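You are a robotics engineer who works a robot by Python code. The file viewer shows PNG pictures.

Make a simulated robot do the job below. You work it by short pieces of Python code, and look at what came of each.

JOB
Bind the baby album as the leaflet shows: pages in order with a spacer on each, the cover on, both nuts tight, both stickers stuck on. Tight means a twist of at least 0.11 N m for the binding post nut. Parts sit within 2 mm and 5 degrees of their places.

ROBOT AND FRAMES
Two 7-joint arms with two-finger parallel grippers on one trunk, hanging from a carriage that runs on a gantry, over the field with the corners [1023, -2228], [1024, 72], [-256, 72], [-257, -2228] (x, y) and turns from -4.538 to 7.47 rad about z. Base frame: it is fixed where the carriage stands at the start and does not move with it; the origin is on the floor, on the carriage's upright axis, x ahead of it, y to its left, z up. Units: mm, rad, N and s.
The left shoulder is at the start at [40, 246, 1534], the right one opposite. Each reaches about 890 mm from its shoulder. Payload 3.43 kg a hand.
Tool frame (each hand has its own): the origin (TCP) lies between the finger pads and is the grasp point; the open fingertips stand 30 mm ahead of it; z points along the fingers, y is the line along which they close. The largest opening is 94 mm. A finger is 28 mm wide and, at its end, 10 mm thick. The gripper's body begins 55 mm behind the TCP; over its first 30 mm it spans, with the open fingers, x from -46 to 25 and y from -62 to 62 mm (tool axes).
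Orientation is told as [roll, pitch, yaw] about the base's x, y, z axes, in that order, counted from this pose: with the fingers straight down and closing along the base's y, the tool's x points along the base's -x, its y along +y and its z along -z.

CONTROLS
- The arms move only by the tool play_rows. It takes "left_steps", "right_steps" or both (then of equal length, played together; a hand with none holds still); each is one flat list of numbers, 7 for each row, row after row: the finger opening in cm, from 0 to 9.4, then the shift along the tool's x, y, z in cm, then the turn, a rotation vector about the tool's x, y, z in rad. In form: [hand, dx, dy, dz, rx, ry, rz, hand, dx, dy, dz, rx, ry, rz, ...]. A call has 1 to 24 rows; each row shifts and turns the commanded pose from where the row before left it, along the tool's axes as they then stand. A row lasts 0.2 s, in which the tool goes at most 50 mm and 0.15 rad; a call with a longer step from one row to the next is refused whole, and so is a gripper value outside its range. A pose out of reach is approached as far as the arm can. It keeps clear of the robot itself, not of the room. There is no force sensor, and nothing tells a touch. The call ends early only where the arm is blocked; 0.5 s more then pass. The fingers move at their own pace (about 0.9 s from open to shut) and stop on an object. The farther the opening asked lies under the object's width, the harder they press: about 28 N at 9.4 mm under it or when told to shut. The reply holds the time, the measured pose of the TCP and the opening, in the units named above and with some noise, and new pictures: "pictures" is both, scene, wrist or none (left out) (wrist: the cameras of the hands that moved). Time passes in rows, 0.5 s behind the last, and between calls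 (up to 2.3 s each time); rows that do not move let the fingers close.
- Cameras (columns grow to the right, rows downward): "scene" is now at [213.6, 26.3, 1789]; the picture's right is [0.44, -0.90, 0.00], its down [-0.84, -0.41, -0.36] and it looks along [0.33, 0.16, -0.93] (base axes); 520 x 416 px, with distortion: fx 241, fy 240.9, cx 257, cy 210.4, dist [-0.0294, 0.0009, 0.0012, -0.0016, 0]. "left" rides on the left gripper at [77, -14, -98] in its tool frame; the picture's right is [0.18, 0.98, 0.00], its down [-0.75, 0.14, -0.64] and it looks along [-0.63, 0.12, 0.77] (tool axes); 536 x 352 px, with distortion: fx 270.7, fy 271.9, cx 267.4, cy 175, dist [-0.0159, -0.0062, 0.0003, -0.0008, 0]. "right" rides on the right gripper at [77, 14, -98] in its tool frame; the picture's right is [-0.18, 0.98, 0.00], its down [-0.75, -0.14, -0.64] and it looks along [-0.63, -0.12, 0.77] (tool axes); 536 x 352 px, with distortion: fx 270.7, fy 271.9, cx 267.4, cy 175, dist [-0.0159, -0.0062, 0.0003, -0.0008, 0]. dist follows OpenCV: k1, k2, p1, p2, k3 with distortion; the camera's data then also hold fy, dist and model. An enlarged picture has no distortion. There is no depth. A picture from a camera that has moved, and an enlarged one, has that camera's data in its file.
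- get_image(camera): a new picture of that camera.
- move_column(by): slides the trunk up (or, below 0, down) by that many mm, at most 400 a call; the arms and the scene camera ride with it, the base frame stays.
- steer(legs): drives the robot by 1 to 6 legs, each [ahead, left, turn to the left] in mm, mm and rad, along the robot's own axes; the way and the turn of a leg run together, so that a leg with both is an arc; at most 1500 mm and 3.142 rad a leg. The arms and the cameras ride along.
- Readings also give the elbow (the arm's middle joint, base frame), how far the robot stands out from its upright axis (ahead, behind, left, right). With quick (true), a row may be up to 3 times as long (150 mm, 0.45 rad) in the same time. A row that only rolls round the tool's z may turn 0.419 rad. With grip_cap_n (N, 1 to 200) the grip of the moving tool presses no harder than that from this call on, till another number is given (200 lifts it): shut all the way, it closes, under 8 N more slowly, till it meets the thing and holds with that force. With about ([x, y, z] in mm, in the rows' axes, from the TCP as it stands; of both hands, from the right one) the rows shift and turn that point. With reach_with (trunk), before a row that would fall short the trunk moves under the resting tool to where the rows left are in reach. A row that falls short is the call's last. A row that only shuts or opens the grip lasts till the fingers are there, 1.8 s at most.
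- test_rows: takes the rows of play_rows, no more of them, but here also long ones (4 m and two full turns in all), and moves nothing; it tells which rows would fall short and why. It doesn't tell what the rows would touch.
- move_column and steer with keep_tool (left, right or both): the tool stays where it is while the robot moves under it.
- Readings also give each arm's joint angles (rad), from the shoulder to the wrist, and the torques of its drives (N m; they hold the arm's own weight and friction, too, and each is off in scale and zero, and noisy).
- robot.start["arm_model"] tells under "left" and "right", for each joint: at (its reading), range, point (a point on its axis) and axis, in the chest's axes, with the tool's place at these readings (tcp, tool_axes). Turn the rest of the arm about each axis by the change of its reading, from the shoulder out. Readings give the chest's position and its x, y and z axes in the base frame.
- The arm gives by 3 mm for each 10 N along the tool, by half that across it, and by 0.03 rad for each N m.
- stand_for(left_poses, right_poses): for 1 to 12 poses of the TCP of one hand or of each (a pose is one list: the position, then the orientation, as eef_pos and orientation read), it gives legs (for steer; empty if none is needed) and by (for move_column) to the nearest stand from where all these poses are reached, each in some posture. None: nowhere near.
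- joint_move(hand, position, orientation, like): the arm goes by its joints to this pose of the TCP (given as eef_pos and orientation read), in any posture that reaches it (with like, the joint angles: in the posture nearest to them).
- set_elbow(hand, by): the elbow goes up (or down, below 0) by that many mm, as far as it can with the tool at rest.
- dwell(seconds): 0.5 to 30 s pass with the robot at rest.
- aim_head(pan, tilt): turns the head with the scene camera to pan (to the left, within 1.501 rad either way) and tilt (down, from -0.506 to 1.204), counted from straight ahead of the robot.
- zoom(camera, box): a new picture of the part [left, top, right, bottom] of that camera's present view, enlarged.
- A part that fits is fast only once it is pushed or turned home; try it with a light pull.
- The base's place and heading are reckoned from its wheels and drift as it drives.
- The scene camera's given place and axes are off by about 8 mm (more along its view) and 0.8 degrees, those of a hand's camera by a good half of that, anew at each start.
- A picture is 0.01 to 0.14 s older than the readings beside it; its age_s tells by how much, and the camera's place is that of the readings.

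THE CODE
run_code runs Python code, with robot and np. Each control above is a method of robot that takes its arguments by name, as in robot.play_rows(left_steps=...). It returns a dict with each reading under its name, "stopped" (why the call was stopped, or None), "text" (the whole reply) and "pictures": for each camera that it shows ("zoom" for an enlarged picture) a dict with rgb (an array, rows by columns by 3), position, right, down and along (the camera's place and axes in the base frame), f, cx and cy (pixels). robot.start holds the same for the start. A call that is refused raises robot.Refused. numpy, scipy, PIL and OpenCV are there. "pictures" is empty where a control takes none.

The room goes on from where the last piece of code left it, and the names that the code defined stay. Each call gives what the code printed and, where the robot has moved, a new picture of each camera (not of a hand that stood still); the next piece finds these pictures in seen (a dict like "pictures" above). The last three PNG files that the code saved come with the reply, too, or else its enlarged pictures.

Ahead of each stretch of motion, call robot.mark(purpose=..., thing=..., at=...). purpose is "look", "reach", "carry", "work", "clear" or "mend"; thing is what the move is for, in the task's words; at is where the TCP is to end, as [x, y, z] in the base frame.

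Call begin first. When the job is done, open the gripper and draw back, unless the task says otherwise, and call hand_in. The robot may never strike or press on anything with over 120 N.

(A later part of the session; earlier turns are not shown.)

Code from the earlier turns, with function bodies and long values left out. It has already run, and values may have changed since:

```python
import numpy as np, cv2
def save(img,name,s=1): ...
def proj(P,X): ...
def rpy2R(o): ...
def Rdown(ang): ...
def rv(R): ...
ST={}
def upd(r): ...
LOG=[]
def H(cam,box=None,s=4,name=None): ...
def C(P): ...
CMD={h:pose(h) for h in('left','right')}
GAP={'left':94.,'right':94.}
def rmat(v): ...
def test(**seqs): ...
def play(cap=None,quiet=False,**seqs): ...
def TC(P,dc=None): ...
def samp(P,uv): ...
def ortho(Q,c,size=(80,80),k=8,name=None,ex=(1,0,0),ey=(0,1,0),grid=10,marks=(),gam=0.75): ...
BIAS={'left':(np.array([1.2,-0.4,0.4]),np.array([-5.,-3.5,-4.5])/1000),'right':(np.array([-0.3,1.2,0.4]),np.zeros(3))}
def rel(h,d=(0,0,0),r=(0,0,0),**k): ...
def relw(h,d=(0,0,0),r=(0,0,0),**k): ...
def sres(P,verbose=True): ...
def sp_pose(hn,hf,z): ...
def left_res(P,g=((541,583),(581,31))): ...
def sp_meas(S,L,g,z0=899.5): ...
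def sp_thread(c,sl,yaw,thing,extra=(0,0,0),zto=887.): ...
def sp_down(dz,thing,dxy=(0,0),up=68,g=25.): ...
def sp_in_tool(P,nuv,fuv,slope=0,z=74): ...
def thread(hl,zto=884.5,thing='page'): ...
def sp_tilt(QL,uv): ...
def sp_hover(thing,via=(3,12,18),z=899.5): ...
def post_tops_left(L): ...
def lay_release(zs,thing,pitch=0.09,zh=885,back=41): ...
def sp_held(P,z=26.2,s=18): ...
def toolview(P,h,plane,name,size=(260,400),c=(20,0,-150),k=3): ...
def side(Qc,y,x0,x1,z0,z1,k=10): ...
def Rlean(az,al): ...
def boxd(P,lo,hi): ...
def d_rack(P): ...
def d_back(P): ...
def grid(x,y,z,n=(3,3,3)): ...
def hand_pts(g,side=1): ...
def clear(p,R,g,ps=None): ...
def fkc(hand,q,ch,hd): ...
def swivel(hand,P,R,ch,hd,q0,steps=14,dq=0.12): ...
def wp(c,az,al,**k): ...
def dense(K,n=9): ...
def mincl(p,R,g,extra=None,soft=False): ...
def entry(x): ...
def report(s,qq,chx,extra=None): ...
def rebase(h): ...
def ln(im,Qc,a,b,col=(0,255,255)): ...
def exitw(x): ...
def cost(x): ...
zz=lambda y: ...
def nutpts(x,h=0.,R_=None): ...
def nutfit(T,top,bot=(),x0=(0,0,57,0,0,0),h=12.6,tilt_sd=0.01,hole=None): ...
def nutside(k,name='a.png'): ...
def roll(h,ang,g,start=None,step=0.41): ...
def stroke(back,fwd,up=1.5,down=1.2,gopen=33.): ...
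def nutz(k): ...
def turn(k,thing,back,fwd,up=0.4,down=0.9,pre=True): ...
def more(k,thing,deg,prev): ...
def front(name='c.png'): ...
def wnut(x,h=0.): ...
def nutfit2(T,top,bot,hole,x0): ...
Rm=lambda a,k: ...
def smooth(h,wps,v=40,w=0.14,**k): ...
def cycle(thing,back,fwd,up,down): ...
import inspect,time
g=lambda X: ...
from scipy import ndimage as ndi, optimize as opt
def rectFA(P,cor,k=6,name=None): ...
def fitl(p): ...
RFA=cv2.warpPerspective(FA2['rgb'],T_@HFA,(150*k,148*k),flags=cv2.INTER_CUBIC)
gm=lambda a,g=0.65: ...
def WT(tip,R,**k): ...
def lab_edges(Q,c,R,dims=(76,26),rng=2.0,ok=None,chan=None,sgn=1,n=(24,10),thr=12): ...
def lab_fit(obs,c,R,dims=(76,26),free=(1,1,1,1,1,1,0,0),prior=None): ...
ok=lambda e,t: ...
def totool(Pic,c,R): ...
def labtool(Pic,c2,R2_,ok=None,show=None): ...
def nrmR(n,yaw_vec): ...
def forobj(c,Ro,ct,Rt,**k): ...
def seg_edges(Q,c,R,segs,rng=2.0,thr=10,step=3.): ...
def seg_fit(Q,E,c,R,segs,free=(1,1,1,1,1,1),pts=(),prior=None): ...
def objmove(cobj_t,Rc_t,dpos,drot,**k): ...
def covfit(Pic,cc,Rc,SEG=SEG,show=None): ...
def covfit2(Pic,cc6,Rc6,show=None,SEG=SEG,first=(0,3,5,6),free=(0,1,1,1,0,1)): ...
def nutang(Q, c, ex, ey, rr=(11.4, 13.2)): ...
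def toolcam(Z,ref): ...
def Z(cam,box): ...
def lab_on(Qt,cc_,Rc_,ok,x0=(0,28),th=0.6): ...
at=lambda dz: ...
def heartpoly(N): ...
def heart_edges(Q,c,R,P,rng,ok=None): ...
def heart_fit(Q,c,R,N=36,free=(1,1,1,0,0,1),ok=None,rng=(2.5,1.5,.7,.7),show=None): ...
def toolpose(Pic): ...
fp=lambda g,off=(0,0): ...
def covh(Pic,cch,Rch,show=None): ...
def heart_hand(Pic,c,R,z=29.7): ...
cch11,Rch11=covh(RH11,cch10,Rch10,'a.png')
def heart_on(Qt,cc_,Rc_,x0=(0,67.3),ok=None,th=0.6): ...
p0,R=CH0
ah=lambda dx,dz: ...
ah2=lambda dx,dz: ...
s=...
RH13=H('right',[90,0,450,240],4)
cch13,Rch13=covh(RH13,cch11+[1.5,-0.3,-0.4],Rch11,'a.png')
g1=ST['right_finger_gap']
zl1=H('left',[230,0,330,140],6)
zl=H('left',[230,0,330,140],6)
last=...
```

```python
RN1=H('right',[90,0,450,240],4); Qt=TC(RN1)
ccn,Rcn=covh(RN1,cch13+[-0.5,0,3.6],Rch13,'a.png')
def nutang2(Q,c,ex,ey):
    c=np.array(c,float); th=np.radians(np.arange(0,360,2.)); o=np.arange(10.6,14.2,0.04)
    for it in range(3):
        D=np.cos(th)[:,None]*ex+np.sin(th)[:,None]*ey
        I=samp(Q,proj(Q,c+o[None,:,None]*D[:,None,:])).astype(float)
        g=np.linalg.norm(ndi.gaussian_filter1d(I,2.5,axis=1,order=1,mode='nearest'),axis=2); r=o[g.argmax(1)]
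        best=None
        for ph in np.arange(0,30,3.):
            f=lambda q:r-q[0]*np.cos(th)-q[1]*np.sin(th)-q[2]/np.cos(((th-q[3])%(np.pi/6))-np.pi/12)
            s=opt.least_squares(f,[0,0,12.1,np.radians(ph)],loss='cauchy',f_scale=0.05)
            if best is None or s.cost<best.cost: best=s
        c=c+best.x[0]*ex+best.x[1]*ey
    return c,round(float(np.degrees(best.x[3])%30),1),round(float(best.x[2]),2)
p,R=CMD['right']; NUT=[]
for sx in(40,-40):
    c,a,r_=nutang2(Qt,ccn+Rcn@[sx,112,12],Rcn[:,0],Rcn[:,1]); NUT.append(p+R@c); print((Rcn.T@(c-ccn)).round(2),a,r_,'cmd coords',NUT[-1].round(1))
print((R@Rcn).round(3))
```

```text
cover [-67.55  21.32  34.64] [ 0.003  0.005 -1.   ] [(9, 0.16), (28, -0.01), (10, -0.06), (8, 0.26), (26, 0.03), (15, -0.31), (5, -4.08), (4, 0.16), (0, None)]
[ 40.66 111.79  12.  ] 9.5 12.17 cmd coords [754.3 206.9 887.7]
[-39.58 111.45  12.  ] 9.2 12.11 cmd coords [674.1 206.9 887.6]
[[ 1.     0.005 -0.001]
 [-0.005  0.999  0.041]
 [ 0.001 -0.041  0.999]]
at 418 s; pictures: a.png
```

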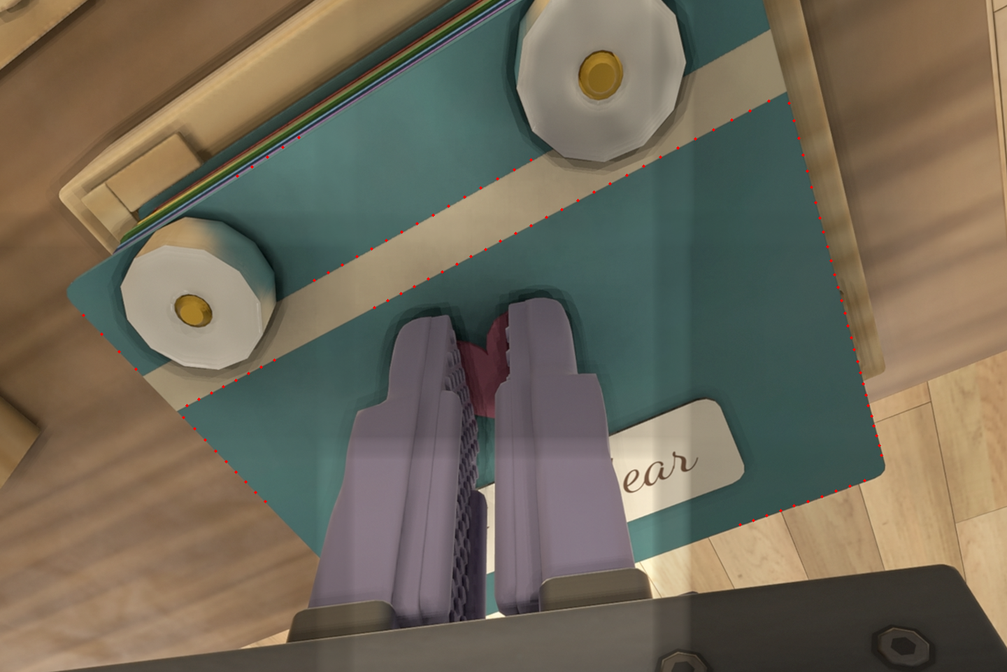

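```python
def Rcmd(az): return rmat(-BIAS['right'][1])@Rdown(np.radians(az))
p,R=CMD['right']; R1=Rcmd(54.2); e=np.array([NUT[0][0]-0.1,NUT[0][1]+0.1,910.3]); ax=np.array([np.cos(np.radians(54.2)),np.sin(np.radians(54.2)),0])
mid=e-32*ax+[0,0,2.5]; a=rv(R.T@R1)
s=[(p+(mid-p)*f+[0,0,1.2*(f<1)],R@rmat(a*k),42.) for f,k in((.1,.15),(.35,.45),(.65,.75),(1,1))]+[(e-d_*ax+[0,0,z],R1,42.) for d_,z in((19,1.8),(7,.8),(0,0))]
for q in s: print((q[0]+30.7*q[1][:,2]).round(1))
robot.mark(purpose='mend',thing='right nut',at=list((e+BIAS['right'][0]).round(0)))
play(right=s,cap=200)
def nutview(name='a.png',z=22.5,y0=0):
    P=H('right',[205,85,335,195],6); Qt=TC(P)
    c,a,r_=nutang2(Qt,np.array([0,y0,z]),np.array([1.,0,0]),np.array([0,-1.,0])); print('nut in tool',c.round(2),'vertex',a,'r',r_,'t7',ST['right_joint torques'][6],'gap',ST['right_finger_gap']); save(gm(P['rgb'],0.8),name); return c,a
cn,an=nutview()
ZN0=H('left',[200,0,340,140],5); save(gm(np.rot90(ZN0['rgb'],-1).copy(),0.8),'b.png')
```

```text
[715.8 167.4 882.7]
[721.3 171.2 882.8]
[727.9 175.7 883. ]
[735.6 180.9 882.1]
[743.2 191.4 881.4]
[750.3 201.1 880.4]
[754.4 206.8 879.6]
NOTE ["right joints allow a turn about the tool's z of: [2.094, -3.84]"]
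right at [754.6 209.5 911. ] gap 42.3 err [0.4 2.5 0.7] [3.  3.  0.6] q [ 1.38  1.16 -2.06  2.38 -1.13 -0.52  0.79] elbow [994.8, 323.6, 1288.6] chest [664.8, -153.4, 1334.5]
nut in tool [-0.64 -0.37 22.5 ] vertex 15.0 r 12.22 t7 0.2 gap 42.3
at 420 s; pictures: scene, right, a.png, b.png
```

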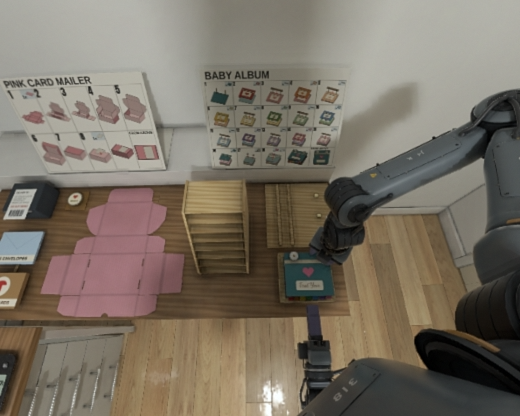

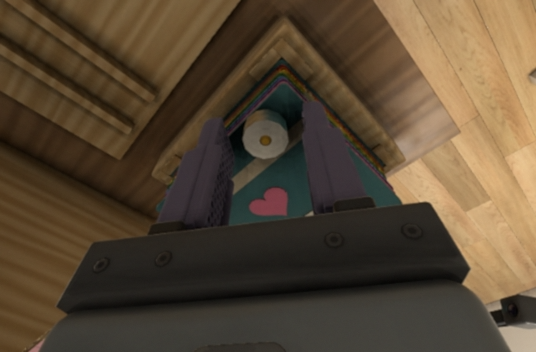

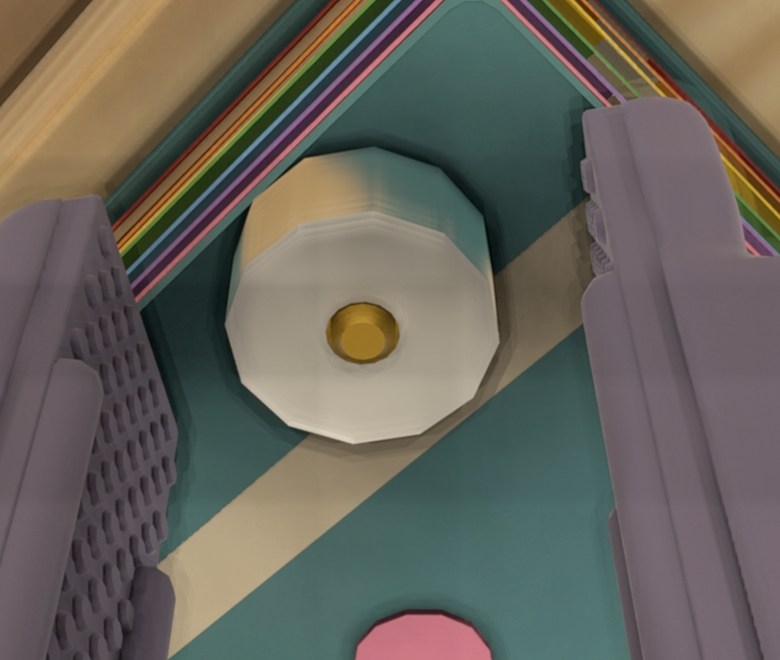

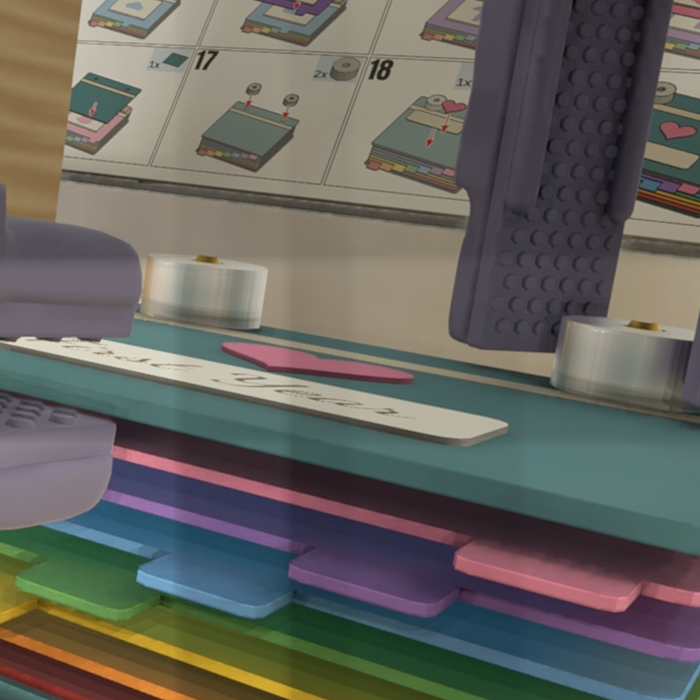

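```python
w=rel('right',(-0.5,-0.3,0)); p,R=w['p'],w['R']
play(right=[(p,R,0.),(p,R,0.)],cap=200,quiet=True); tb=ST['right_joint torques'][6]; print('gripped',ST['right_finger_gap'],'t7',tb)
play(right=[(p,R@rmat([0,0,np.radians(a)]),0.) for a in (5,12,19,24)])
cn,an=nutview()
ZN1=H('left',[200,0,340,140],5); save(np.hstack([gm(np.rot90(q['rgb'],-1).copy(),0.8) for q in (ZN0,ZN1)]),'b.png')
```

```text
NOTE ["right joints allow a turn about the tool's z of: [2.094, -3.84]"]
gripped 22.8 t7 0.19
NOTE ["right joints allow a turn about the tool's z of: [1.745, -4.189]"]
right at [753.2 208.5 911.9] gap 23.0 err [-0.5  1.8  1.6] [5.1 1.8 6.5] q [ 1.37  1.16 -2.06  2.38 -1.13 -0.52  1.2 ] elbow [995.3, 323.3, 1287.6] chest [665.6, -153.5, 1335.5]
nut in tool [-0.56 -0.15 22.5 ] vertex 14.9 r 12.2 t7 0.55 gap 23.0
at 422 s; pictures: scene, right, a.png, b.png
```

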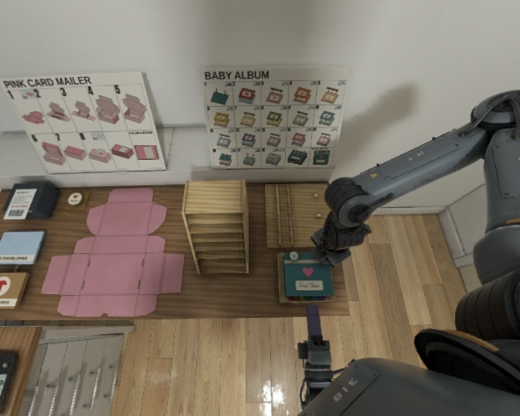

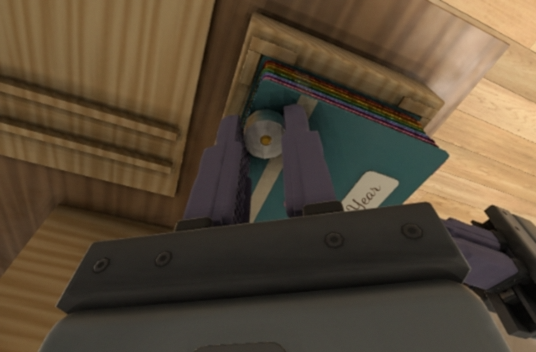

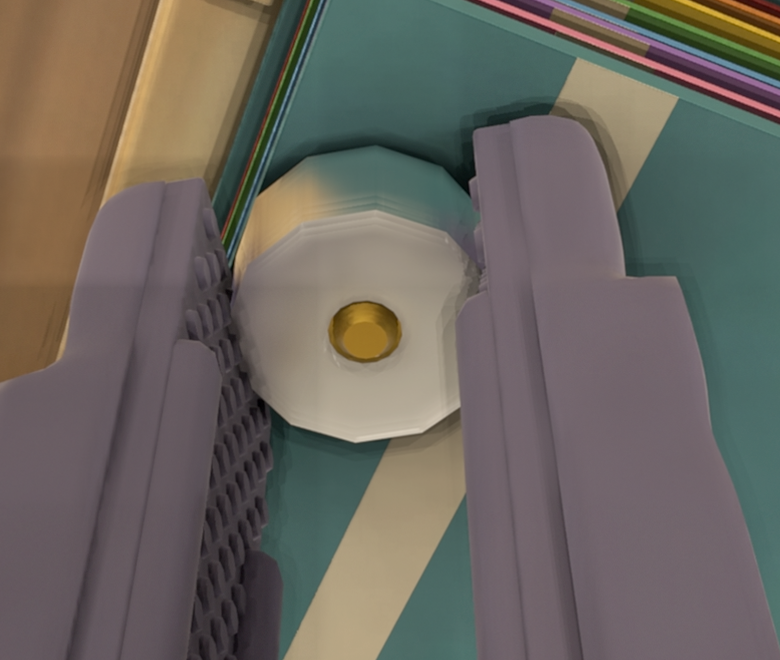

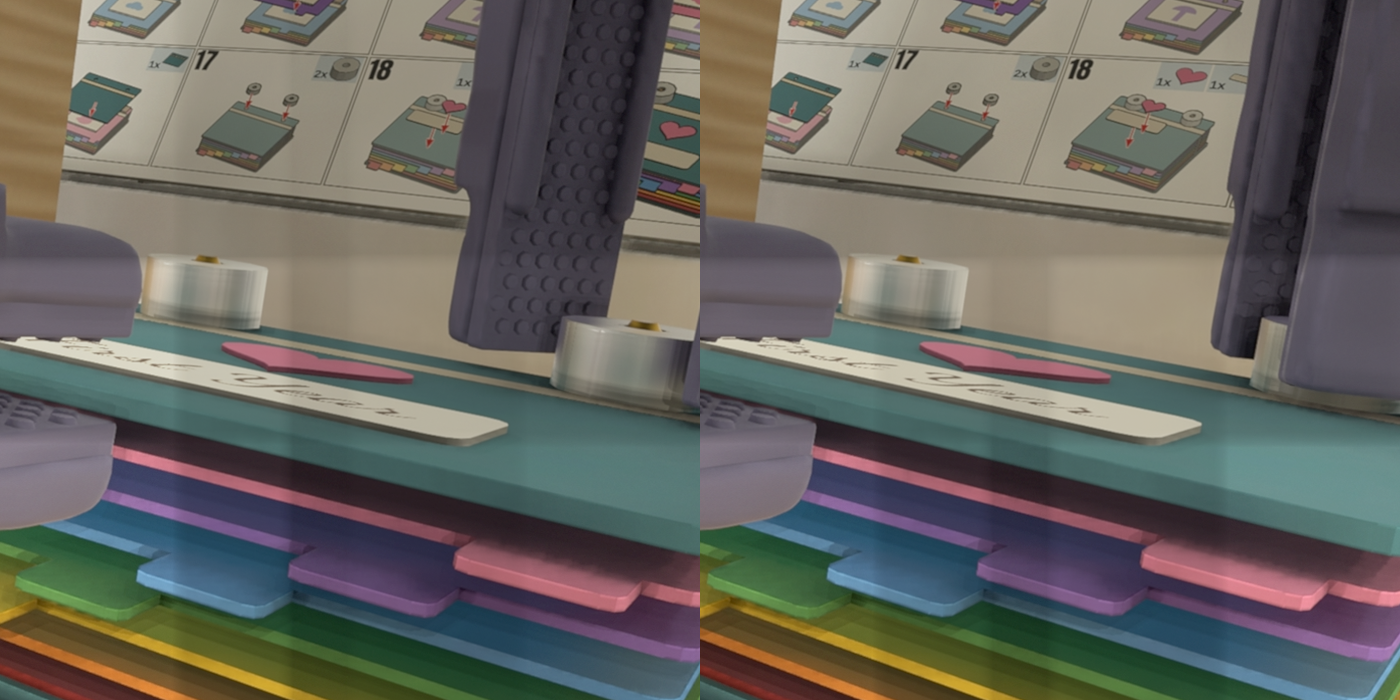

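```python
p,R=CMD['right']; R1=Rcmd(24.0); e=np.array([NUT[1][0]-0.2,NUT[1][1]-0.1,910.3])
robot.mark(purpose='mend',thing='left nut',at=list((e+BIAS['right'][0]).round(0)))
s=[(p,R,38.),(p,R,38.)]+smooth('right',[relw('right',(0,0,19),g=38,b=8),dict(p=e+[0,0,19],R=R1,g=38,b=8),dict(p=e,R=R1,g=38)],v=16,w=0.12,g0=38.)
for q in s: print((q[0]+30.7*q[1][:,2]).round(1))
assert all((q[0]+30.7*q[1][:,2])[2]>892 for q in s if 678<q[0][0]<749)
play(right=s)
cn,an=nutview()
RN2=H('right',[0,0,536,240],3); save(gm(RN2['rgb'],.8),'b.png',0.8)
```

```text
[753.8 206.6 879.6]
[753.8 206.6 879.6]
[753.8 206.6 887.6]
[745.8 206.6 898.6]
[729.9 206.6 898.6]
[713.9 206.6 898.6]
[697.9 206.6 898.6]
[682.  206.7 898.6]
[674.  206.7 887.6]
[674.  206.7 879.6]
NOTE ["right joints allow a turn about the tool's z of: [1.396, -4.538]"]
right at [672.4 209.6 912. ] gap 38.2 err [-1.5  2.8  1.7] [ 3.2  3.2 -3.3] q [ 1.39  0.87 -1.99  2.26 -1.2  -0.43  1.54] elbow [900.2, 353.7, 1278.3] chest [665.2, -153.3, 1335.6]
nut in tool [ 1.42  1.   22.5 ] vertex 13.9 r 12.19 t7 0.1 gap 38.2
at 425 s; pictures: scene, right, a.png, b.png
```

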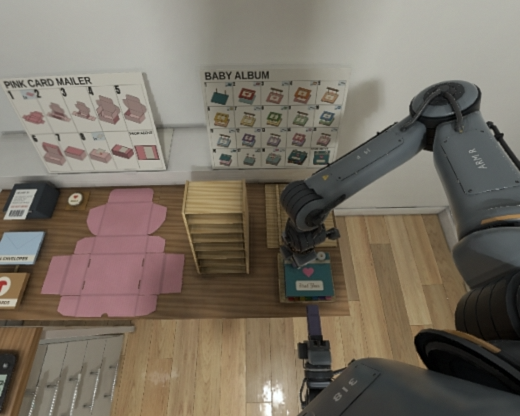

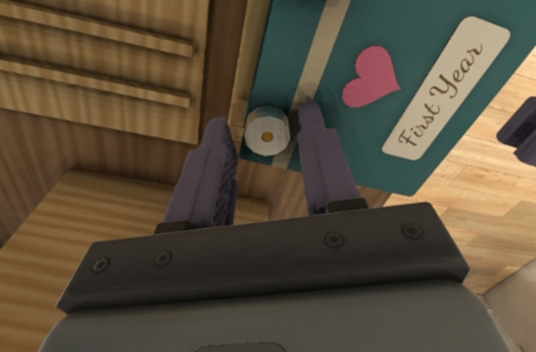

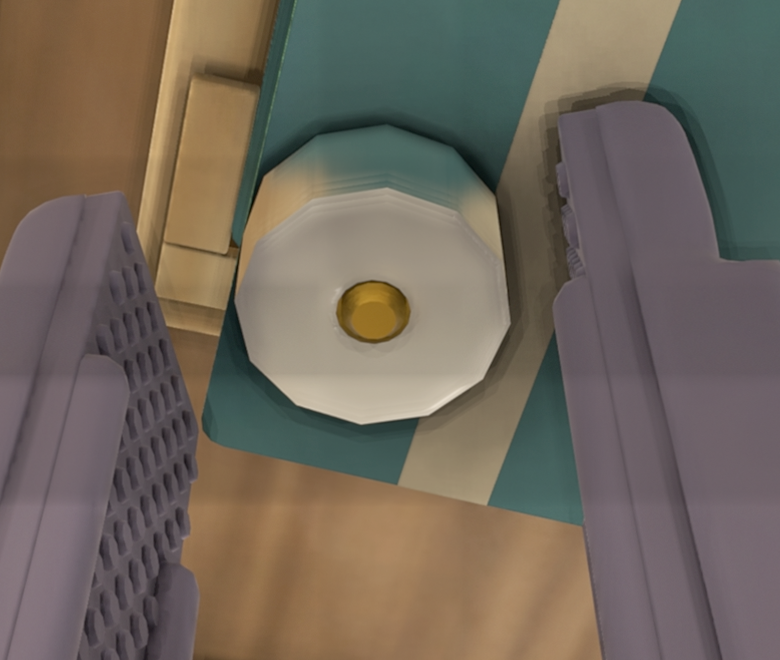

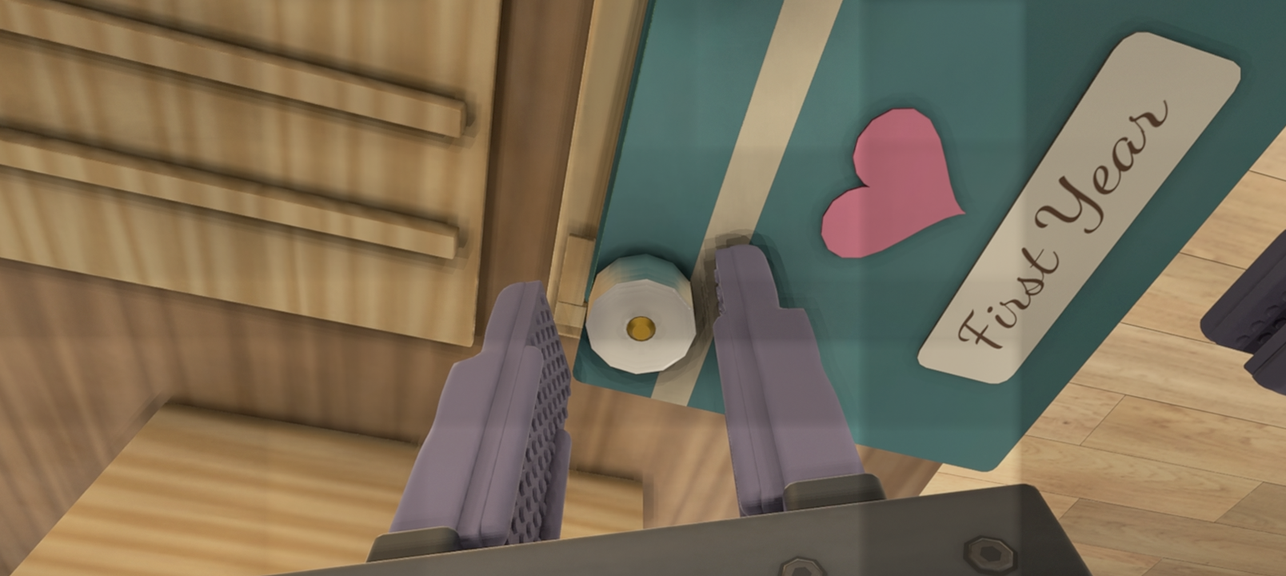

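```python
w=rel('right',(1.1,1.0,0),(0,0,np.radians(1))); p,R=w['p'],w['R']
play(right=[(p,R,38.),(p,R,0.)],cap=200,quiet=True); tb=ST['right_joint torques'][6]; print('gripped',ST['right_finger_gap'],'t7',tb)
play(right=[(p,R@rmat([0,0,np.radians(a)]),0.) for a in (3,6.5,9)])
cn,an=nutview()
ZN2=H('left',[200,0,340,140],5); save(np.hstack([gm(np.rot90(q['rgb'],-1).copy(),0.8) for q in (ZN0,ZN2)]),'b.png')
```

```text
NOTE ["right joints allow a turn about the tool's z of: [1.396, -4.538]"]
gripped 23.1 t7 0.14
NOTE ["right joints allow a turn about the tool's z of: [1.222, -4.712]"]
right at [675.9 210.5 911.1] gap 22.6 err [0.6 4.1 0.8] [5.5 6.2 4.2] q [ 1.38  0.88 -1.98  2.26 -1.2  -0.44  1.7 ] elbow [899.8, 354.2, 1279.8] chest [665.3, -153.2, 1335.6]
nut in tool [-0.71 -0.15 22.5 ] vertex 23.3 r 12.19 t7 0.47 gap 22.6
at 427 s; pictures: scene, right, a.png, b.png
```

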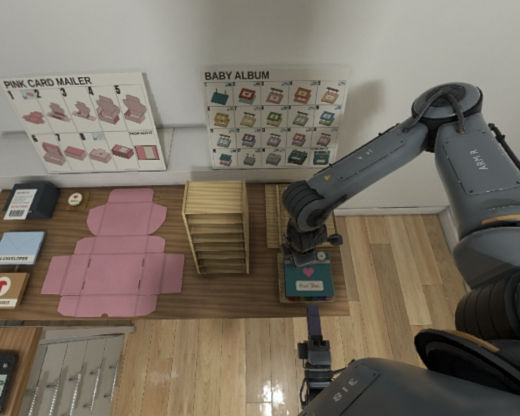

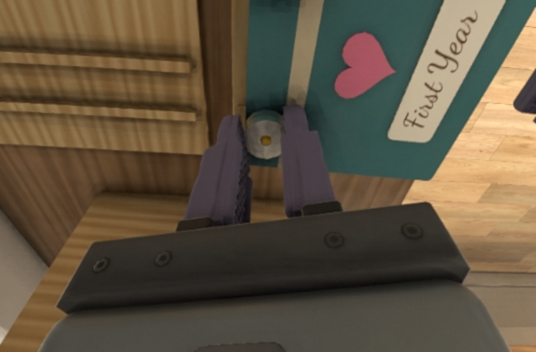

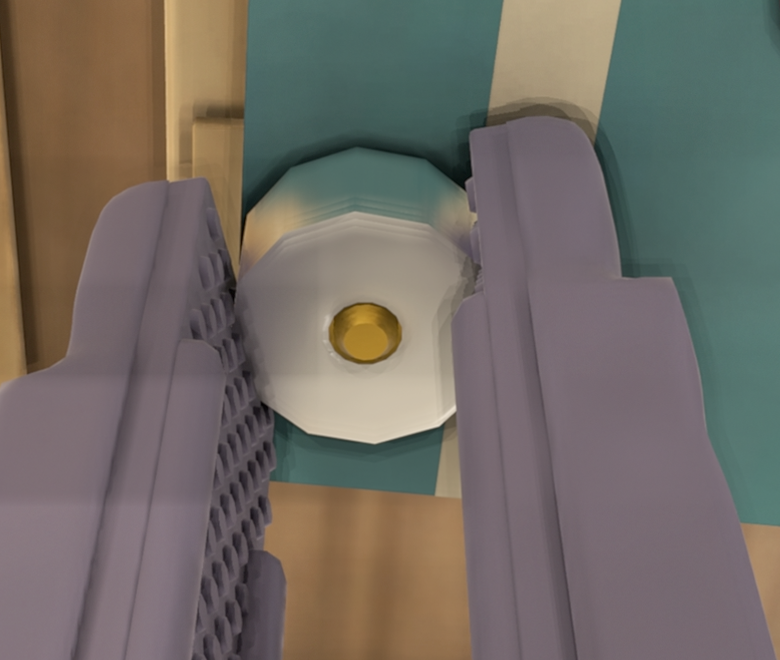

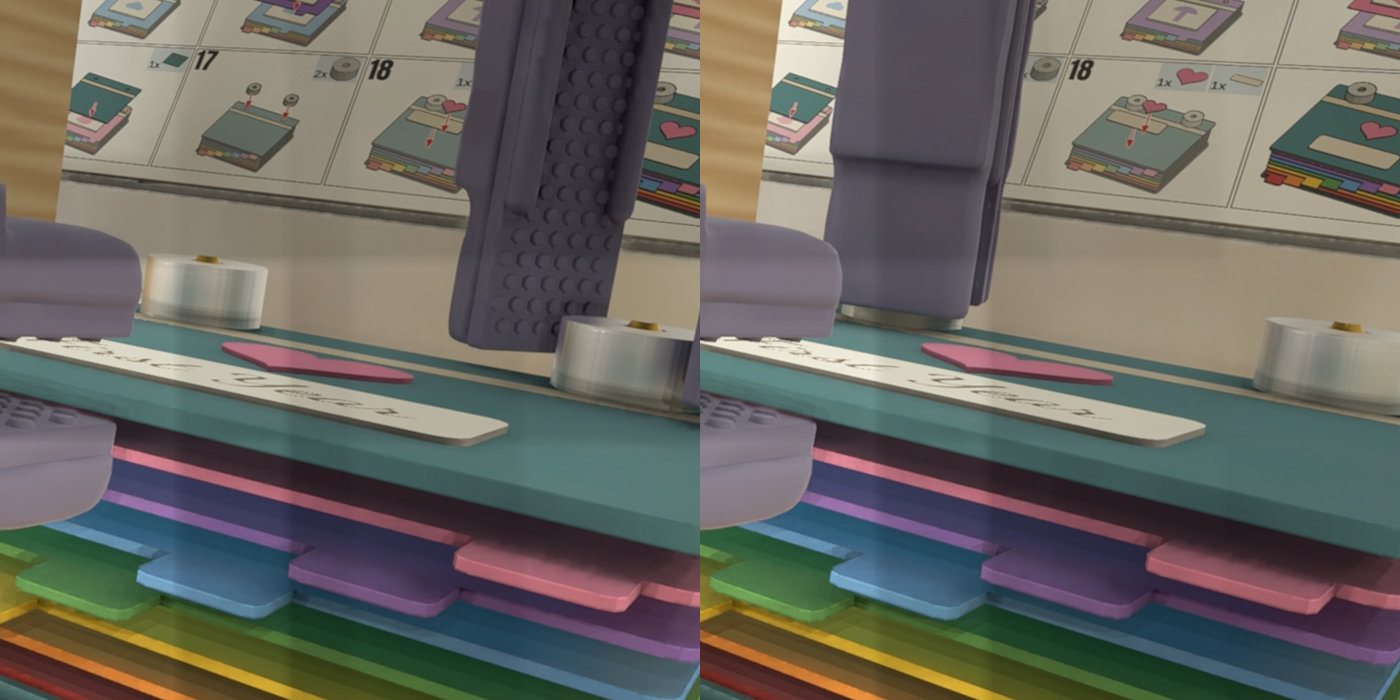

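```python
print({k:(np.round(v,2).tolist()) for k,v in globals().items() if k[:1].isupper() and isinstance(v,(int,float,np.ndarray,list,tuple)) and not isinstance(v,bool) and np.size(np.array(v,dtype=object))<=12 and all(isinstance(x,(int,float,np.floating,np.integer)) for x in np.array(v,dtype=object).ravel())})
print([(P['id'],P['ST']['time'],P['rgb'].shape[:2],round(P['f']),np.round(P['position']).astype(int).tolist()) for P in LOG[170:270] if P['cam']=='left'])
```

```text
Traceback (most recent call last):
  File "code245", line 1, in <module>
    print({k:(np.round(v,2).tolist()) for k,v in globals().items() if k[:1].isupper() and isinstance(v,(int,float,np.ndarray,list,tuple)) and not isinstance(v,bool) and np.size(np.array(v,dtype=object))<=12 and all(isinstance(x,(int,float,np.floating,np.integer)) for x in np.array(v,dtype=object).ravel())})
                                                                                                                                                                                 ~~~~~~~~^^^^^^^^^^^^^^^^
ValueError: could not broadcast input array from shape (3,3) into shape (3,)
at 427 s; pictures: none, as the robot has not moved
```

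```python
out={}
for k,v in list(globals().items()):
    if not k[:1].isupper() or isinstance(v,(bool,dict,str)): continue
    try:
        a=np.array(v,float)
        if a.size<=12 and a.size!=9: out[k]=a.round(2).tolist()
    except Exception: pass
print(out)
print([(P['id'],P['ST']['time'],P['rgb'].shape[:2],round(P['f']),np.round(P['position']).astype(int).tolist()) for P in LOG[150:270] if P['cam']=='left'])
```

```text
{'STAND': 3.0, 'REFSTAND': 1.0, 'TIP': [13.69, 0.82, 29.7], 'PC': [714.4, 209.96, 889.8], 'WAIT': [760.0, 282.0, 962.0], 'HN': [89.74, 0.04, 26.4], 'HF': [9.74, 0.04, 26.4], 'HOVL': [713.93, 86.76, 897.5], 'POST': [[674.4, 210.26, 889.8], [754.4, 209.66, 889.8]], 'ZS': 874.1, 'G': [[614.43, 580.01], [671.68, 39.65]], 'P_': [759.07, 283.13, 962.18], 'STAND3': [668.2, -160.6, 2.2], 'LG': [[706.0, 608.0], [780.0, 83.0]], 'NA': [803.0, 292.6, 816.9], 'NR': 12.45, 'NT': [0.25, 0.12, 20.7], 'NB': [0.8, 0.01, 32.51], 'P0': [713.3, 128.2, 914.9], 'Pc': [7.57, -0.18, 51.01], 'Ls': [[-0.01, -1.0, 170.73], [0.96, 0.29, -681.56], [-0.01, -1.0, 483.87], [0.97, 0.25, -289.04]], 'L4_': [[751.57, 136.38, 888.55], [751.25, 110.4, 889.54], [675.57, 137.29, 888.21], [675.26, 111.31, 889.19]], 'T0': [9.41, 1.41, 3.54, 5.19, -0.07, 0.05, 0.28], 'N': 48.0, 'F': [[588.94, 352.8, 805.36], [592.39, 325.01, 805.33], [582.46, 323.78, 805.25], [579.02, 351.56, 805.28]], 'NUT': [[754.33, 206.87, 887.71], [674.09, 206.93, 887.64]]}
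[(151, 187.3, (600, 750), 812, [545, 62, 901]), (156, 194.8, (800, 1200), 1083, [792, -50, 914]), (157, 194.8, (980, 980), 1895, [792, -50, 914]), (160, 197.1, (980, 980), 1895, [793, -50, 913]), (163, 198.6, (980, 980), 1895, [793, -50, 913]), (170, 207.9, (840, 1200), 1624, [794, -50, 912]), (173, 209.3, (840, 1200), 1624, [794, -50, 912]), (176, 210.5, (840, 1200), 1624, [794, -49, 912]), (179, 211.5, (840, 1200), 1624, [793, -50, 912]), (181, 212.6, (840, 1200), 1624, [793, -50, 912]), (182, 215.9, (840, 1200), 1624, [794, -50, 912]), (183, 219.5, (600, 750), 812, [536, 143, 1053]), (186, 222.8, (840, 600), 1624, [793, -14, 914]), (197, 226.3, (720, 960), 3248, [790, -14, 907]), (198, 228.5, (980, 980), 1895, [788, -55, 912]), (205, 239.3, (600, 1000), 2707, [788, -56, 912]), (206, 239.3, (980, 980), 1895, [788, -56, 912]), (209, 240.4, (980, 980), 1895, [788, -56, 911]), (211, 241.1, (980, 980), 1895, [788, -56, 912]), (212, 241.9, (980, 980), 1895, [788, -55, 912]), (213, 242.8, (980, 980), 1895, [788, -55, 911]), (215, 246.2, (980, 980), 1895, [788, -55, 911]), (218, 254.5, (980, 980), 1895, [788, -56, 912]), (221, 262.5, (980, 980), 1895, [788, -55, 912]), (224, 270.4, (980, 980), 1895, [788, -56, 911]), (227, 277.1, (980, 980), 1895, [788, -56, 912]), (229, 278.7, (980, 980), 1895, [788, -55, 911]), (231, 280.2, (1000, 1000), 1354, [788, -56, 912]), (233, 280.2, (1000, 1000), 1354, [788, -56, 912]), (234, 281.3, (980, 980), 1895, [789, -56, 912]), (236, 281.3, (1000, 1000), 1354, [789, -56, 912]), (237, 282.7, (980, 980), 1895, [788, -56, 912]), (239, 282.7, (1000, 1000), 1354, [788, -56, 912]), (241, 286.6, (980, 980), 1895, [788, -56, 912]), (243, 286.6, (1000, 1000), 1354, [788, -56, 912]), (247, 291.7, (980, 980), 1895, [788, -56, 912]), (250, 293.0, (980, 980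), 1895, [788, -56, 912]), (253, 296.7, (980, 980), 1895, [788, -56, 912]), (254, 300.8, (980, 980), 1895, [788, -56, 912]), (257, 325.7, (980, 980), 1895, [788, -56, 912]), (260, 333.7, (980, 980), 1895, [788, -55, 911]), (262, 333.7, (1000, 1000), 1354, [788, -55, 911]), (263, 334.9, (980, 980), 1895, [788, -54, 911]), (265, 334.9, (1000, 1000), 1354, [788, -54, 911]), (266, 335.8, (980, 980), 1895, [789, -54, 912]), (268, 335.8, (1000, 1000), 1354, [789, -54, 912])]
at 427 s; pictures: none, as the robot has not moved
```

```python
NOW=H('left',[200,0,340,140],7)
rot=lambda P: gm(np.rot90(P['rgb'],-1).copy(),0.8)
print([(LOG[i]['cx'],LOG[i]['cy']) for i in (198,224,229,266)],NOW['cx'],NOW['cy'])
ims=[rot(P)[280:900] for P in (LOG[198],LOG[227],LOG[257],NOW)]
for im,t in zip(ims,('228','277','326','now')):
    cv2.putText(im,t,(10,30),0,1,(255,0,0),2)
save(np.vstack([np.hstack(ims[:2]),np.hstack(ims[2:])]),'a.png',0.95)
```

```text
[(471.79999999999984, 1225.0), (471.79999999999984, 1225.0), (471.79999999999984, 1225.0), (471.79999999999984, 1225.0)] 471.79999999999984 1225.0
at 427 s; pictures: a.png
```

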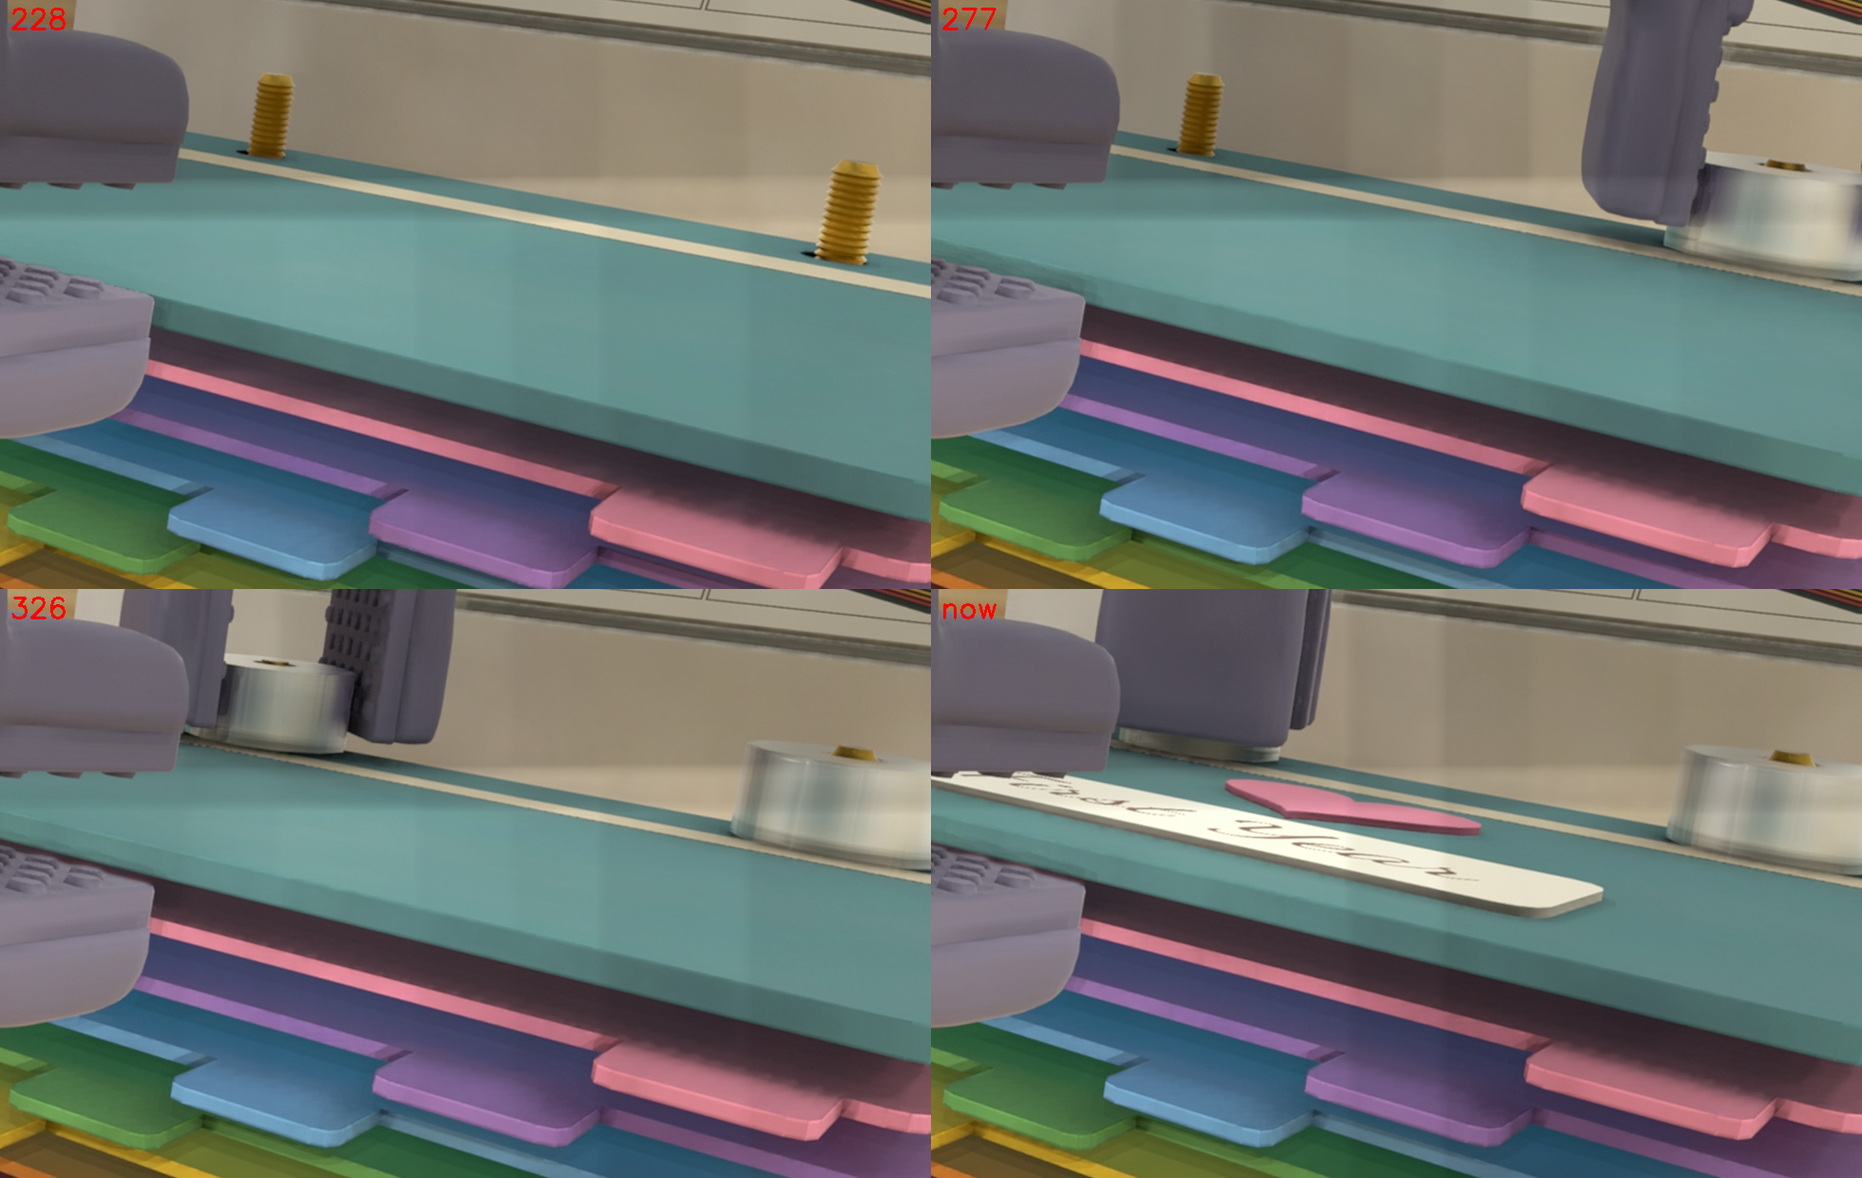

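```python
p,R=CMD['right']
sr=[(p,R,40.),(p,R,40.)]+smooth('right',[relw('right',(0,0,35),g=45,b=15),dict(p=np.array([770,290,1030.]),R=R,g=60)],v=32,w=0.12,g0=40.)
rebase('left'); pl,Rl=CMD['left']
sl=[(pl,Rl,GAP['left'])]*2+smooth('left',[dict(p=pl+np.array([0,-60,45.]),R=Rl,g=60)],v=13,w=0.12)
print(len(sr),len(sl)); r=test(left=sl,right=sr)
if 'every row' in r['text']:
    robot.mark(purpose='clear',thing='baby album',at=[770,292,1031])
    play(left=sl,right=sr,cap=200)
    SE=H('scene',[240,180,355,320],8); QE=sres(SE)
    ortho(QE,(714,165,878),(170,160),6,'a.png')
    print([nutang2(QE,(sx,210,888.3),np.array([1.,0,0]),np.array([0,1.,0])) for sx in(754.2,674.4)])
```

```text
9 9
9 rows: every row is in reach
NOTE ["left joints allow a turn about the tool's z of: [4.538, -2.269]", "right joints allow a turn about the tool's z of: [1.571, -4.363]"]
left at [712.2 -16.9 935.3] gap 60.0 err [-0.8  1.8 -0.3] [-4. -6.  2.] q [-0.57  0.3  -1.4   1.79  0.75  0.4   1.32] elbow [488.3, -448.7, 1056.6] chest [663.2, -153.0, 1339.2]
right at [ 770.8  290.7 1033.7] gap 59.6 err [0.8 0.7 3.7] [ 2.6 -2.8 -5.8] q [ 1.67  1.38 -1.83  2.4  -1.45 -0.11  1.4 ] elbow [1050.4, 291.0, 1340.7] chest [663.2, -153.0, 1339.2]
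8 refs resect [-0.01  0.43 -0.12] [ 0.3 -0.   0.2] res [0.3 0.3 1.  0.4 0.5 0.3 0.3 0.5]
[(array([754.974, 209.576, 888.3  ]), 15.5, 12.14), (array([674.914, 210.493, 888.3  ]), 8.4, 12.14)]
at 430 s; pictures: scene, right, left, a.png
```

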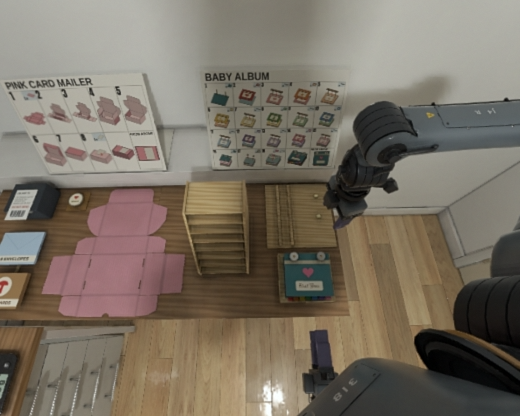

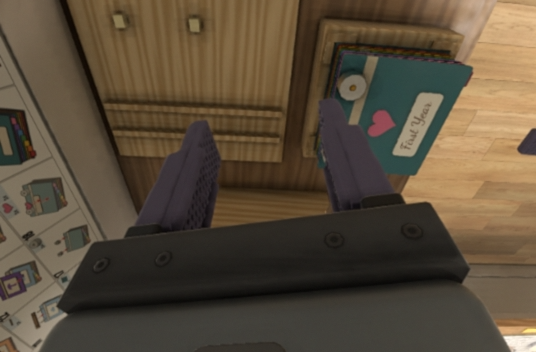

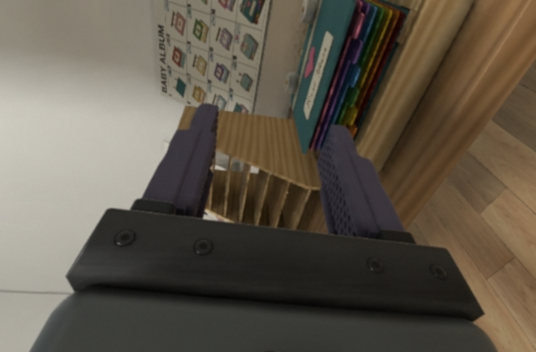

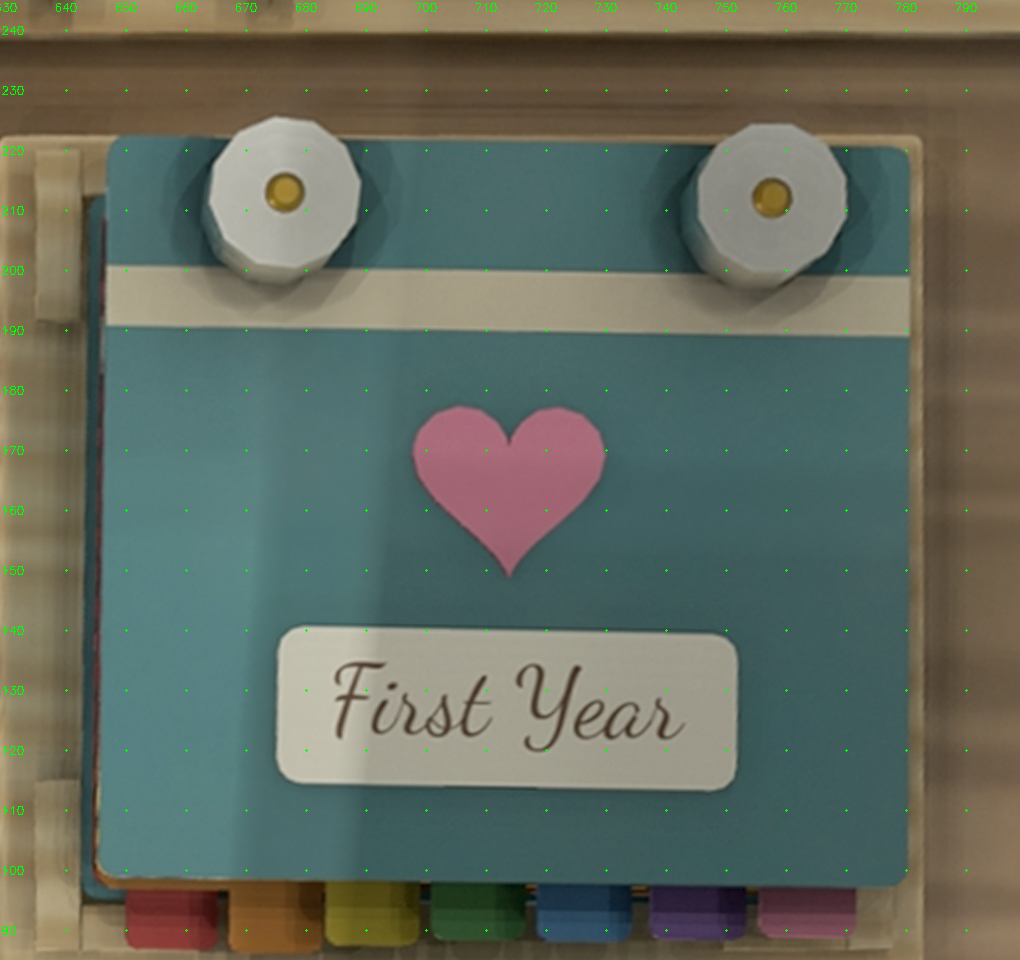

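```python
upd(robot.dwell(seconds=3))
SE2=H('scene',[240,180,355,320],8); QE=sres(SE2)
print([nutang2(QE,(sx,210,888.3),np.array([1.,0,0]),np.array([0,1.,0])) for sx in(754.2,674.4)])
SEGs=[((-67,8,0),(-67,90,0)),((67,8,0),(67,90,0)),((-60,0,0),(60,0,0)),((-64,92,0),(64,92,0)),((-22,102.2,0),(25,102.2,0)),((-22,124,0),(22,124,0))]
c_=np.array([712.7,97.8,880.]); R_=rmat([-0.033,0,0])@rmat([0,0,-0.014])
for it in range(3):
    E=seg_edges(QE,c_,R_,SEGs[1:],rng=1.2); c_,R_,rr=seg_fit(QE,E,c_,R_,SEGs[1:],free=(1,1,0,0,0,1))
print(rr)
lab_on(QE,c_,R_,lambda e,t:True); heart_on(QE,c_,R_)
im=ortho(QE,c_+R_@[0,58,0.3],(150,148),6,ex=R_[:,0],ey=R_[:,1],grid=0)
lf=(255*(RFA/255.)**0.6).astype(np.uint8)
save(np.hstack([lf,im,cv2.addWeighted(lf,.5,im,.5,0)]),'a.png',0.62)
S=H('scene',[0,0,520,416],2.5); save(S['rgb'],'b.png')
L=H('left',[270,0,420,170],6); save(gm(np.rot90(L['rgb'],-1).copy(),0.7),'c.png')
```

```text
9 refs resect [-0.04  0.49 -0.13] [ 0.3 -0.   0. ] res [0.2 0.4 0.5 0.9 0.5 0.5 0.3 0.3 0.5]
[(array([754.935, 209.613, 888.3  ]), 15.6, 12.15), (array([674.88 , 210.522, 888.3  ]), 7.8, 12.14)]
[(27, 0.01), (39, 0.87), (42, -0.19), (15, -1.36), (14, -0.59)]
label on cover [ 0.19 29.01] deg -0.24 [(24, np.float64(0.04)), (24, np.float64(-0.04)), (10, np.float64(0.25)), (10, np.float64(-0.13))]
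heart on cover [ 0.17 67.45] deg 0.21 scale 1.012 72 0.18
at 433 s; pictures: scene, a.png, b.png, c.png
```

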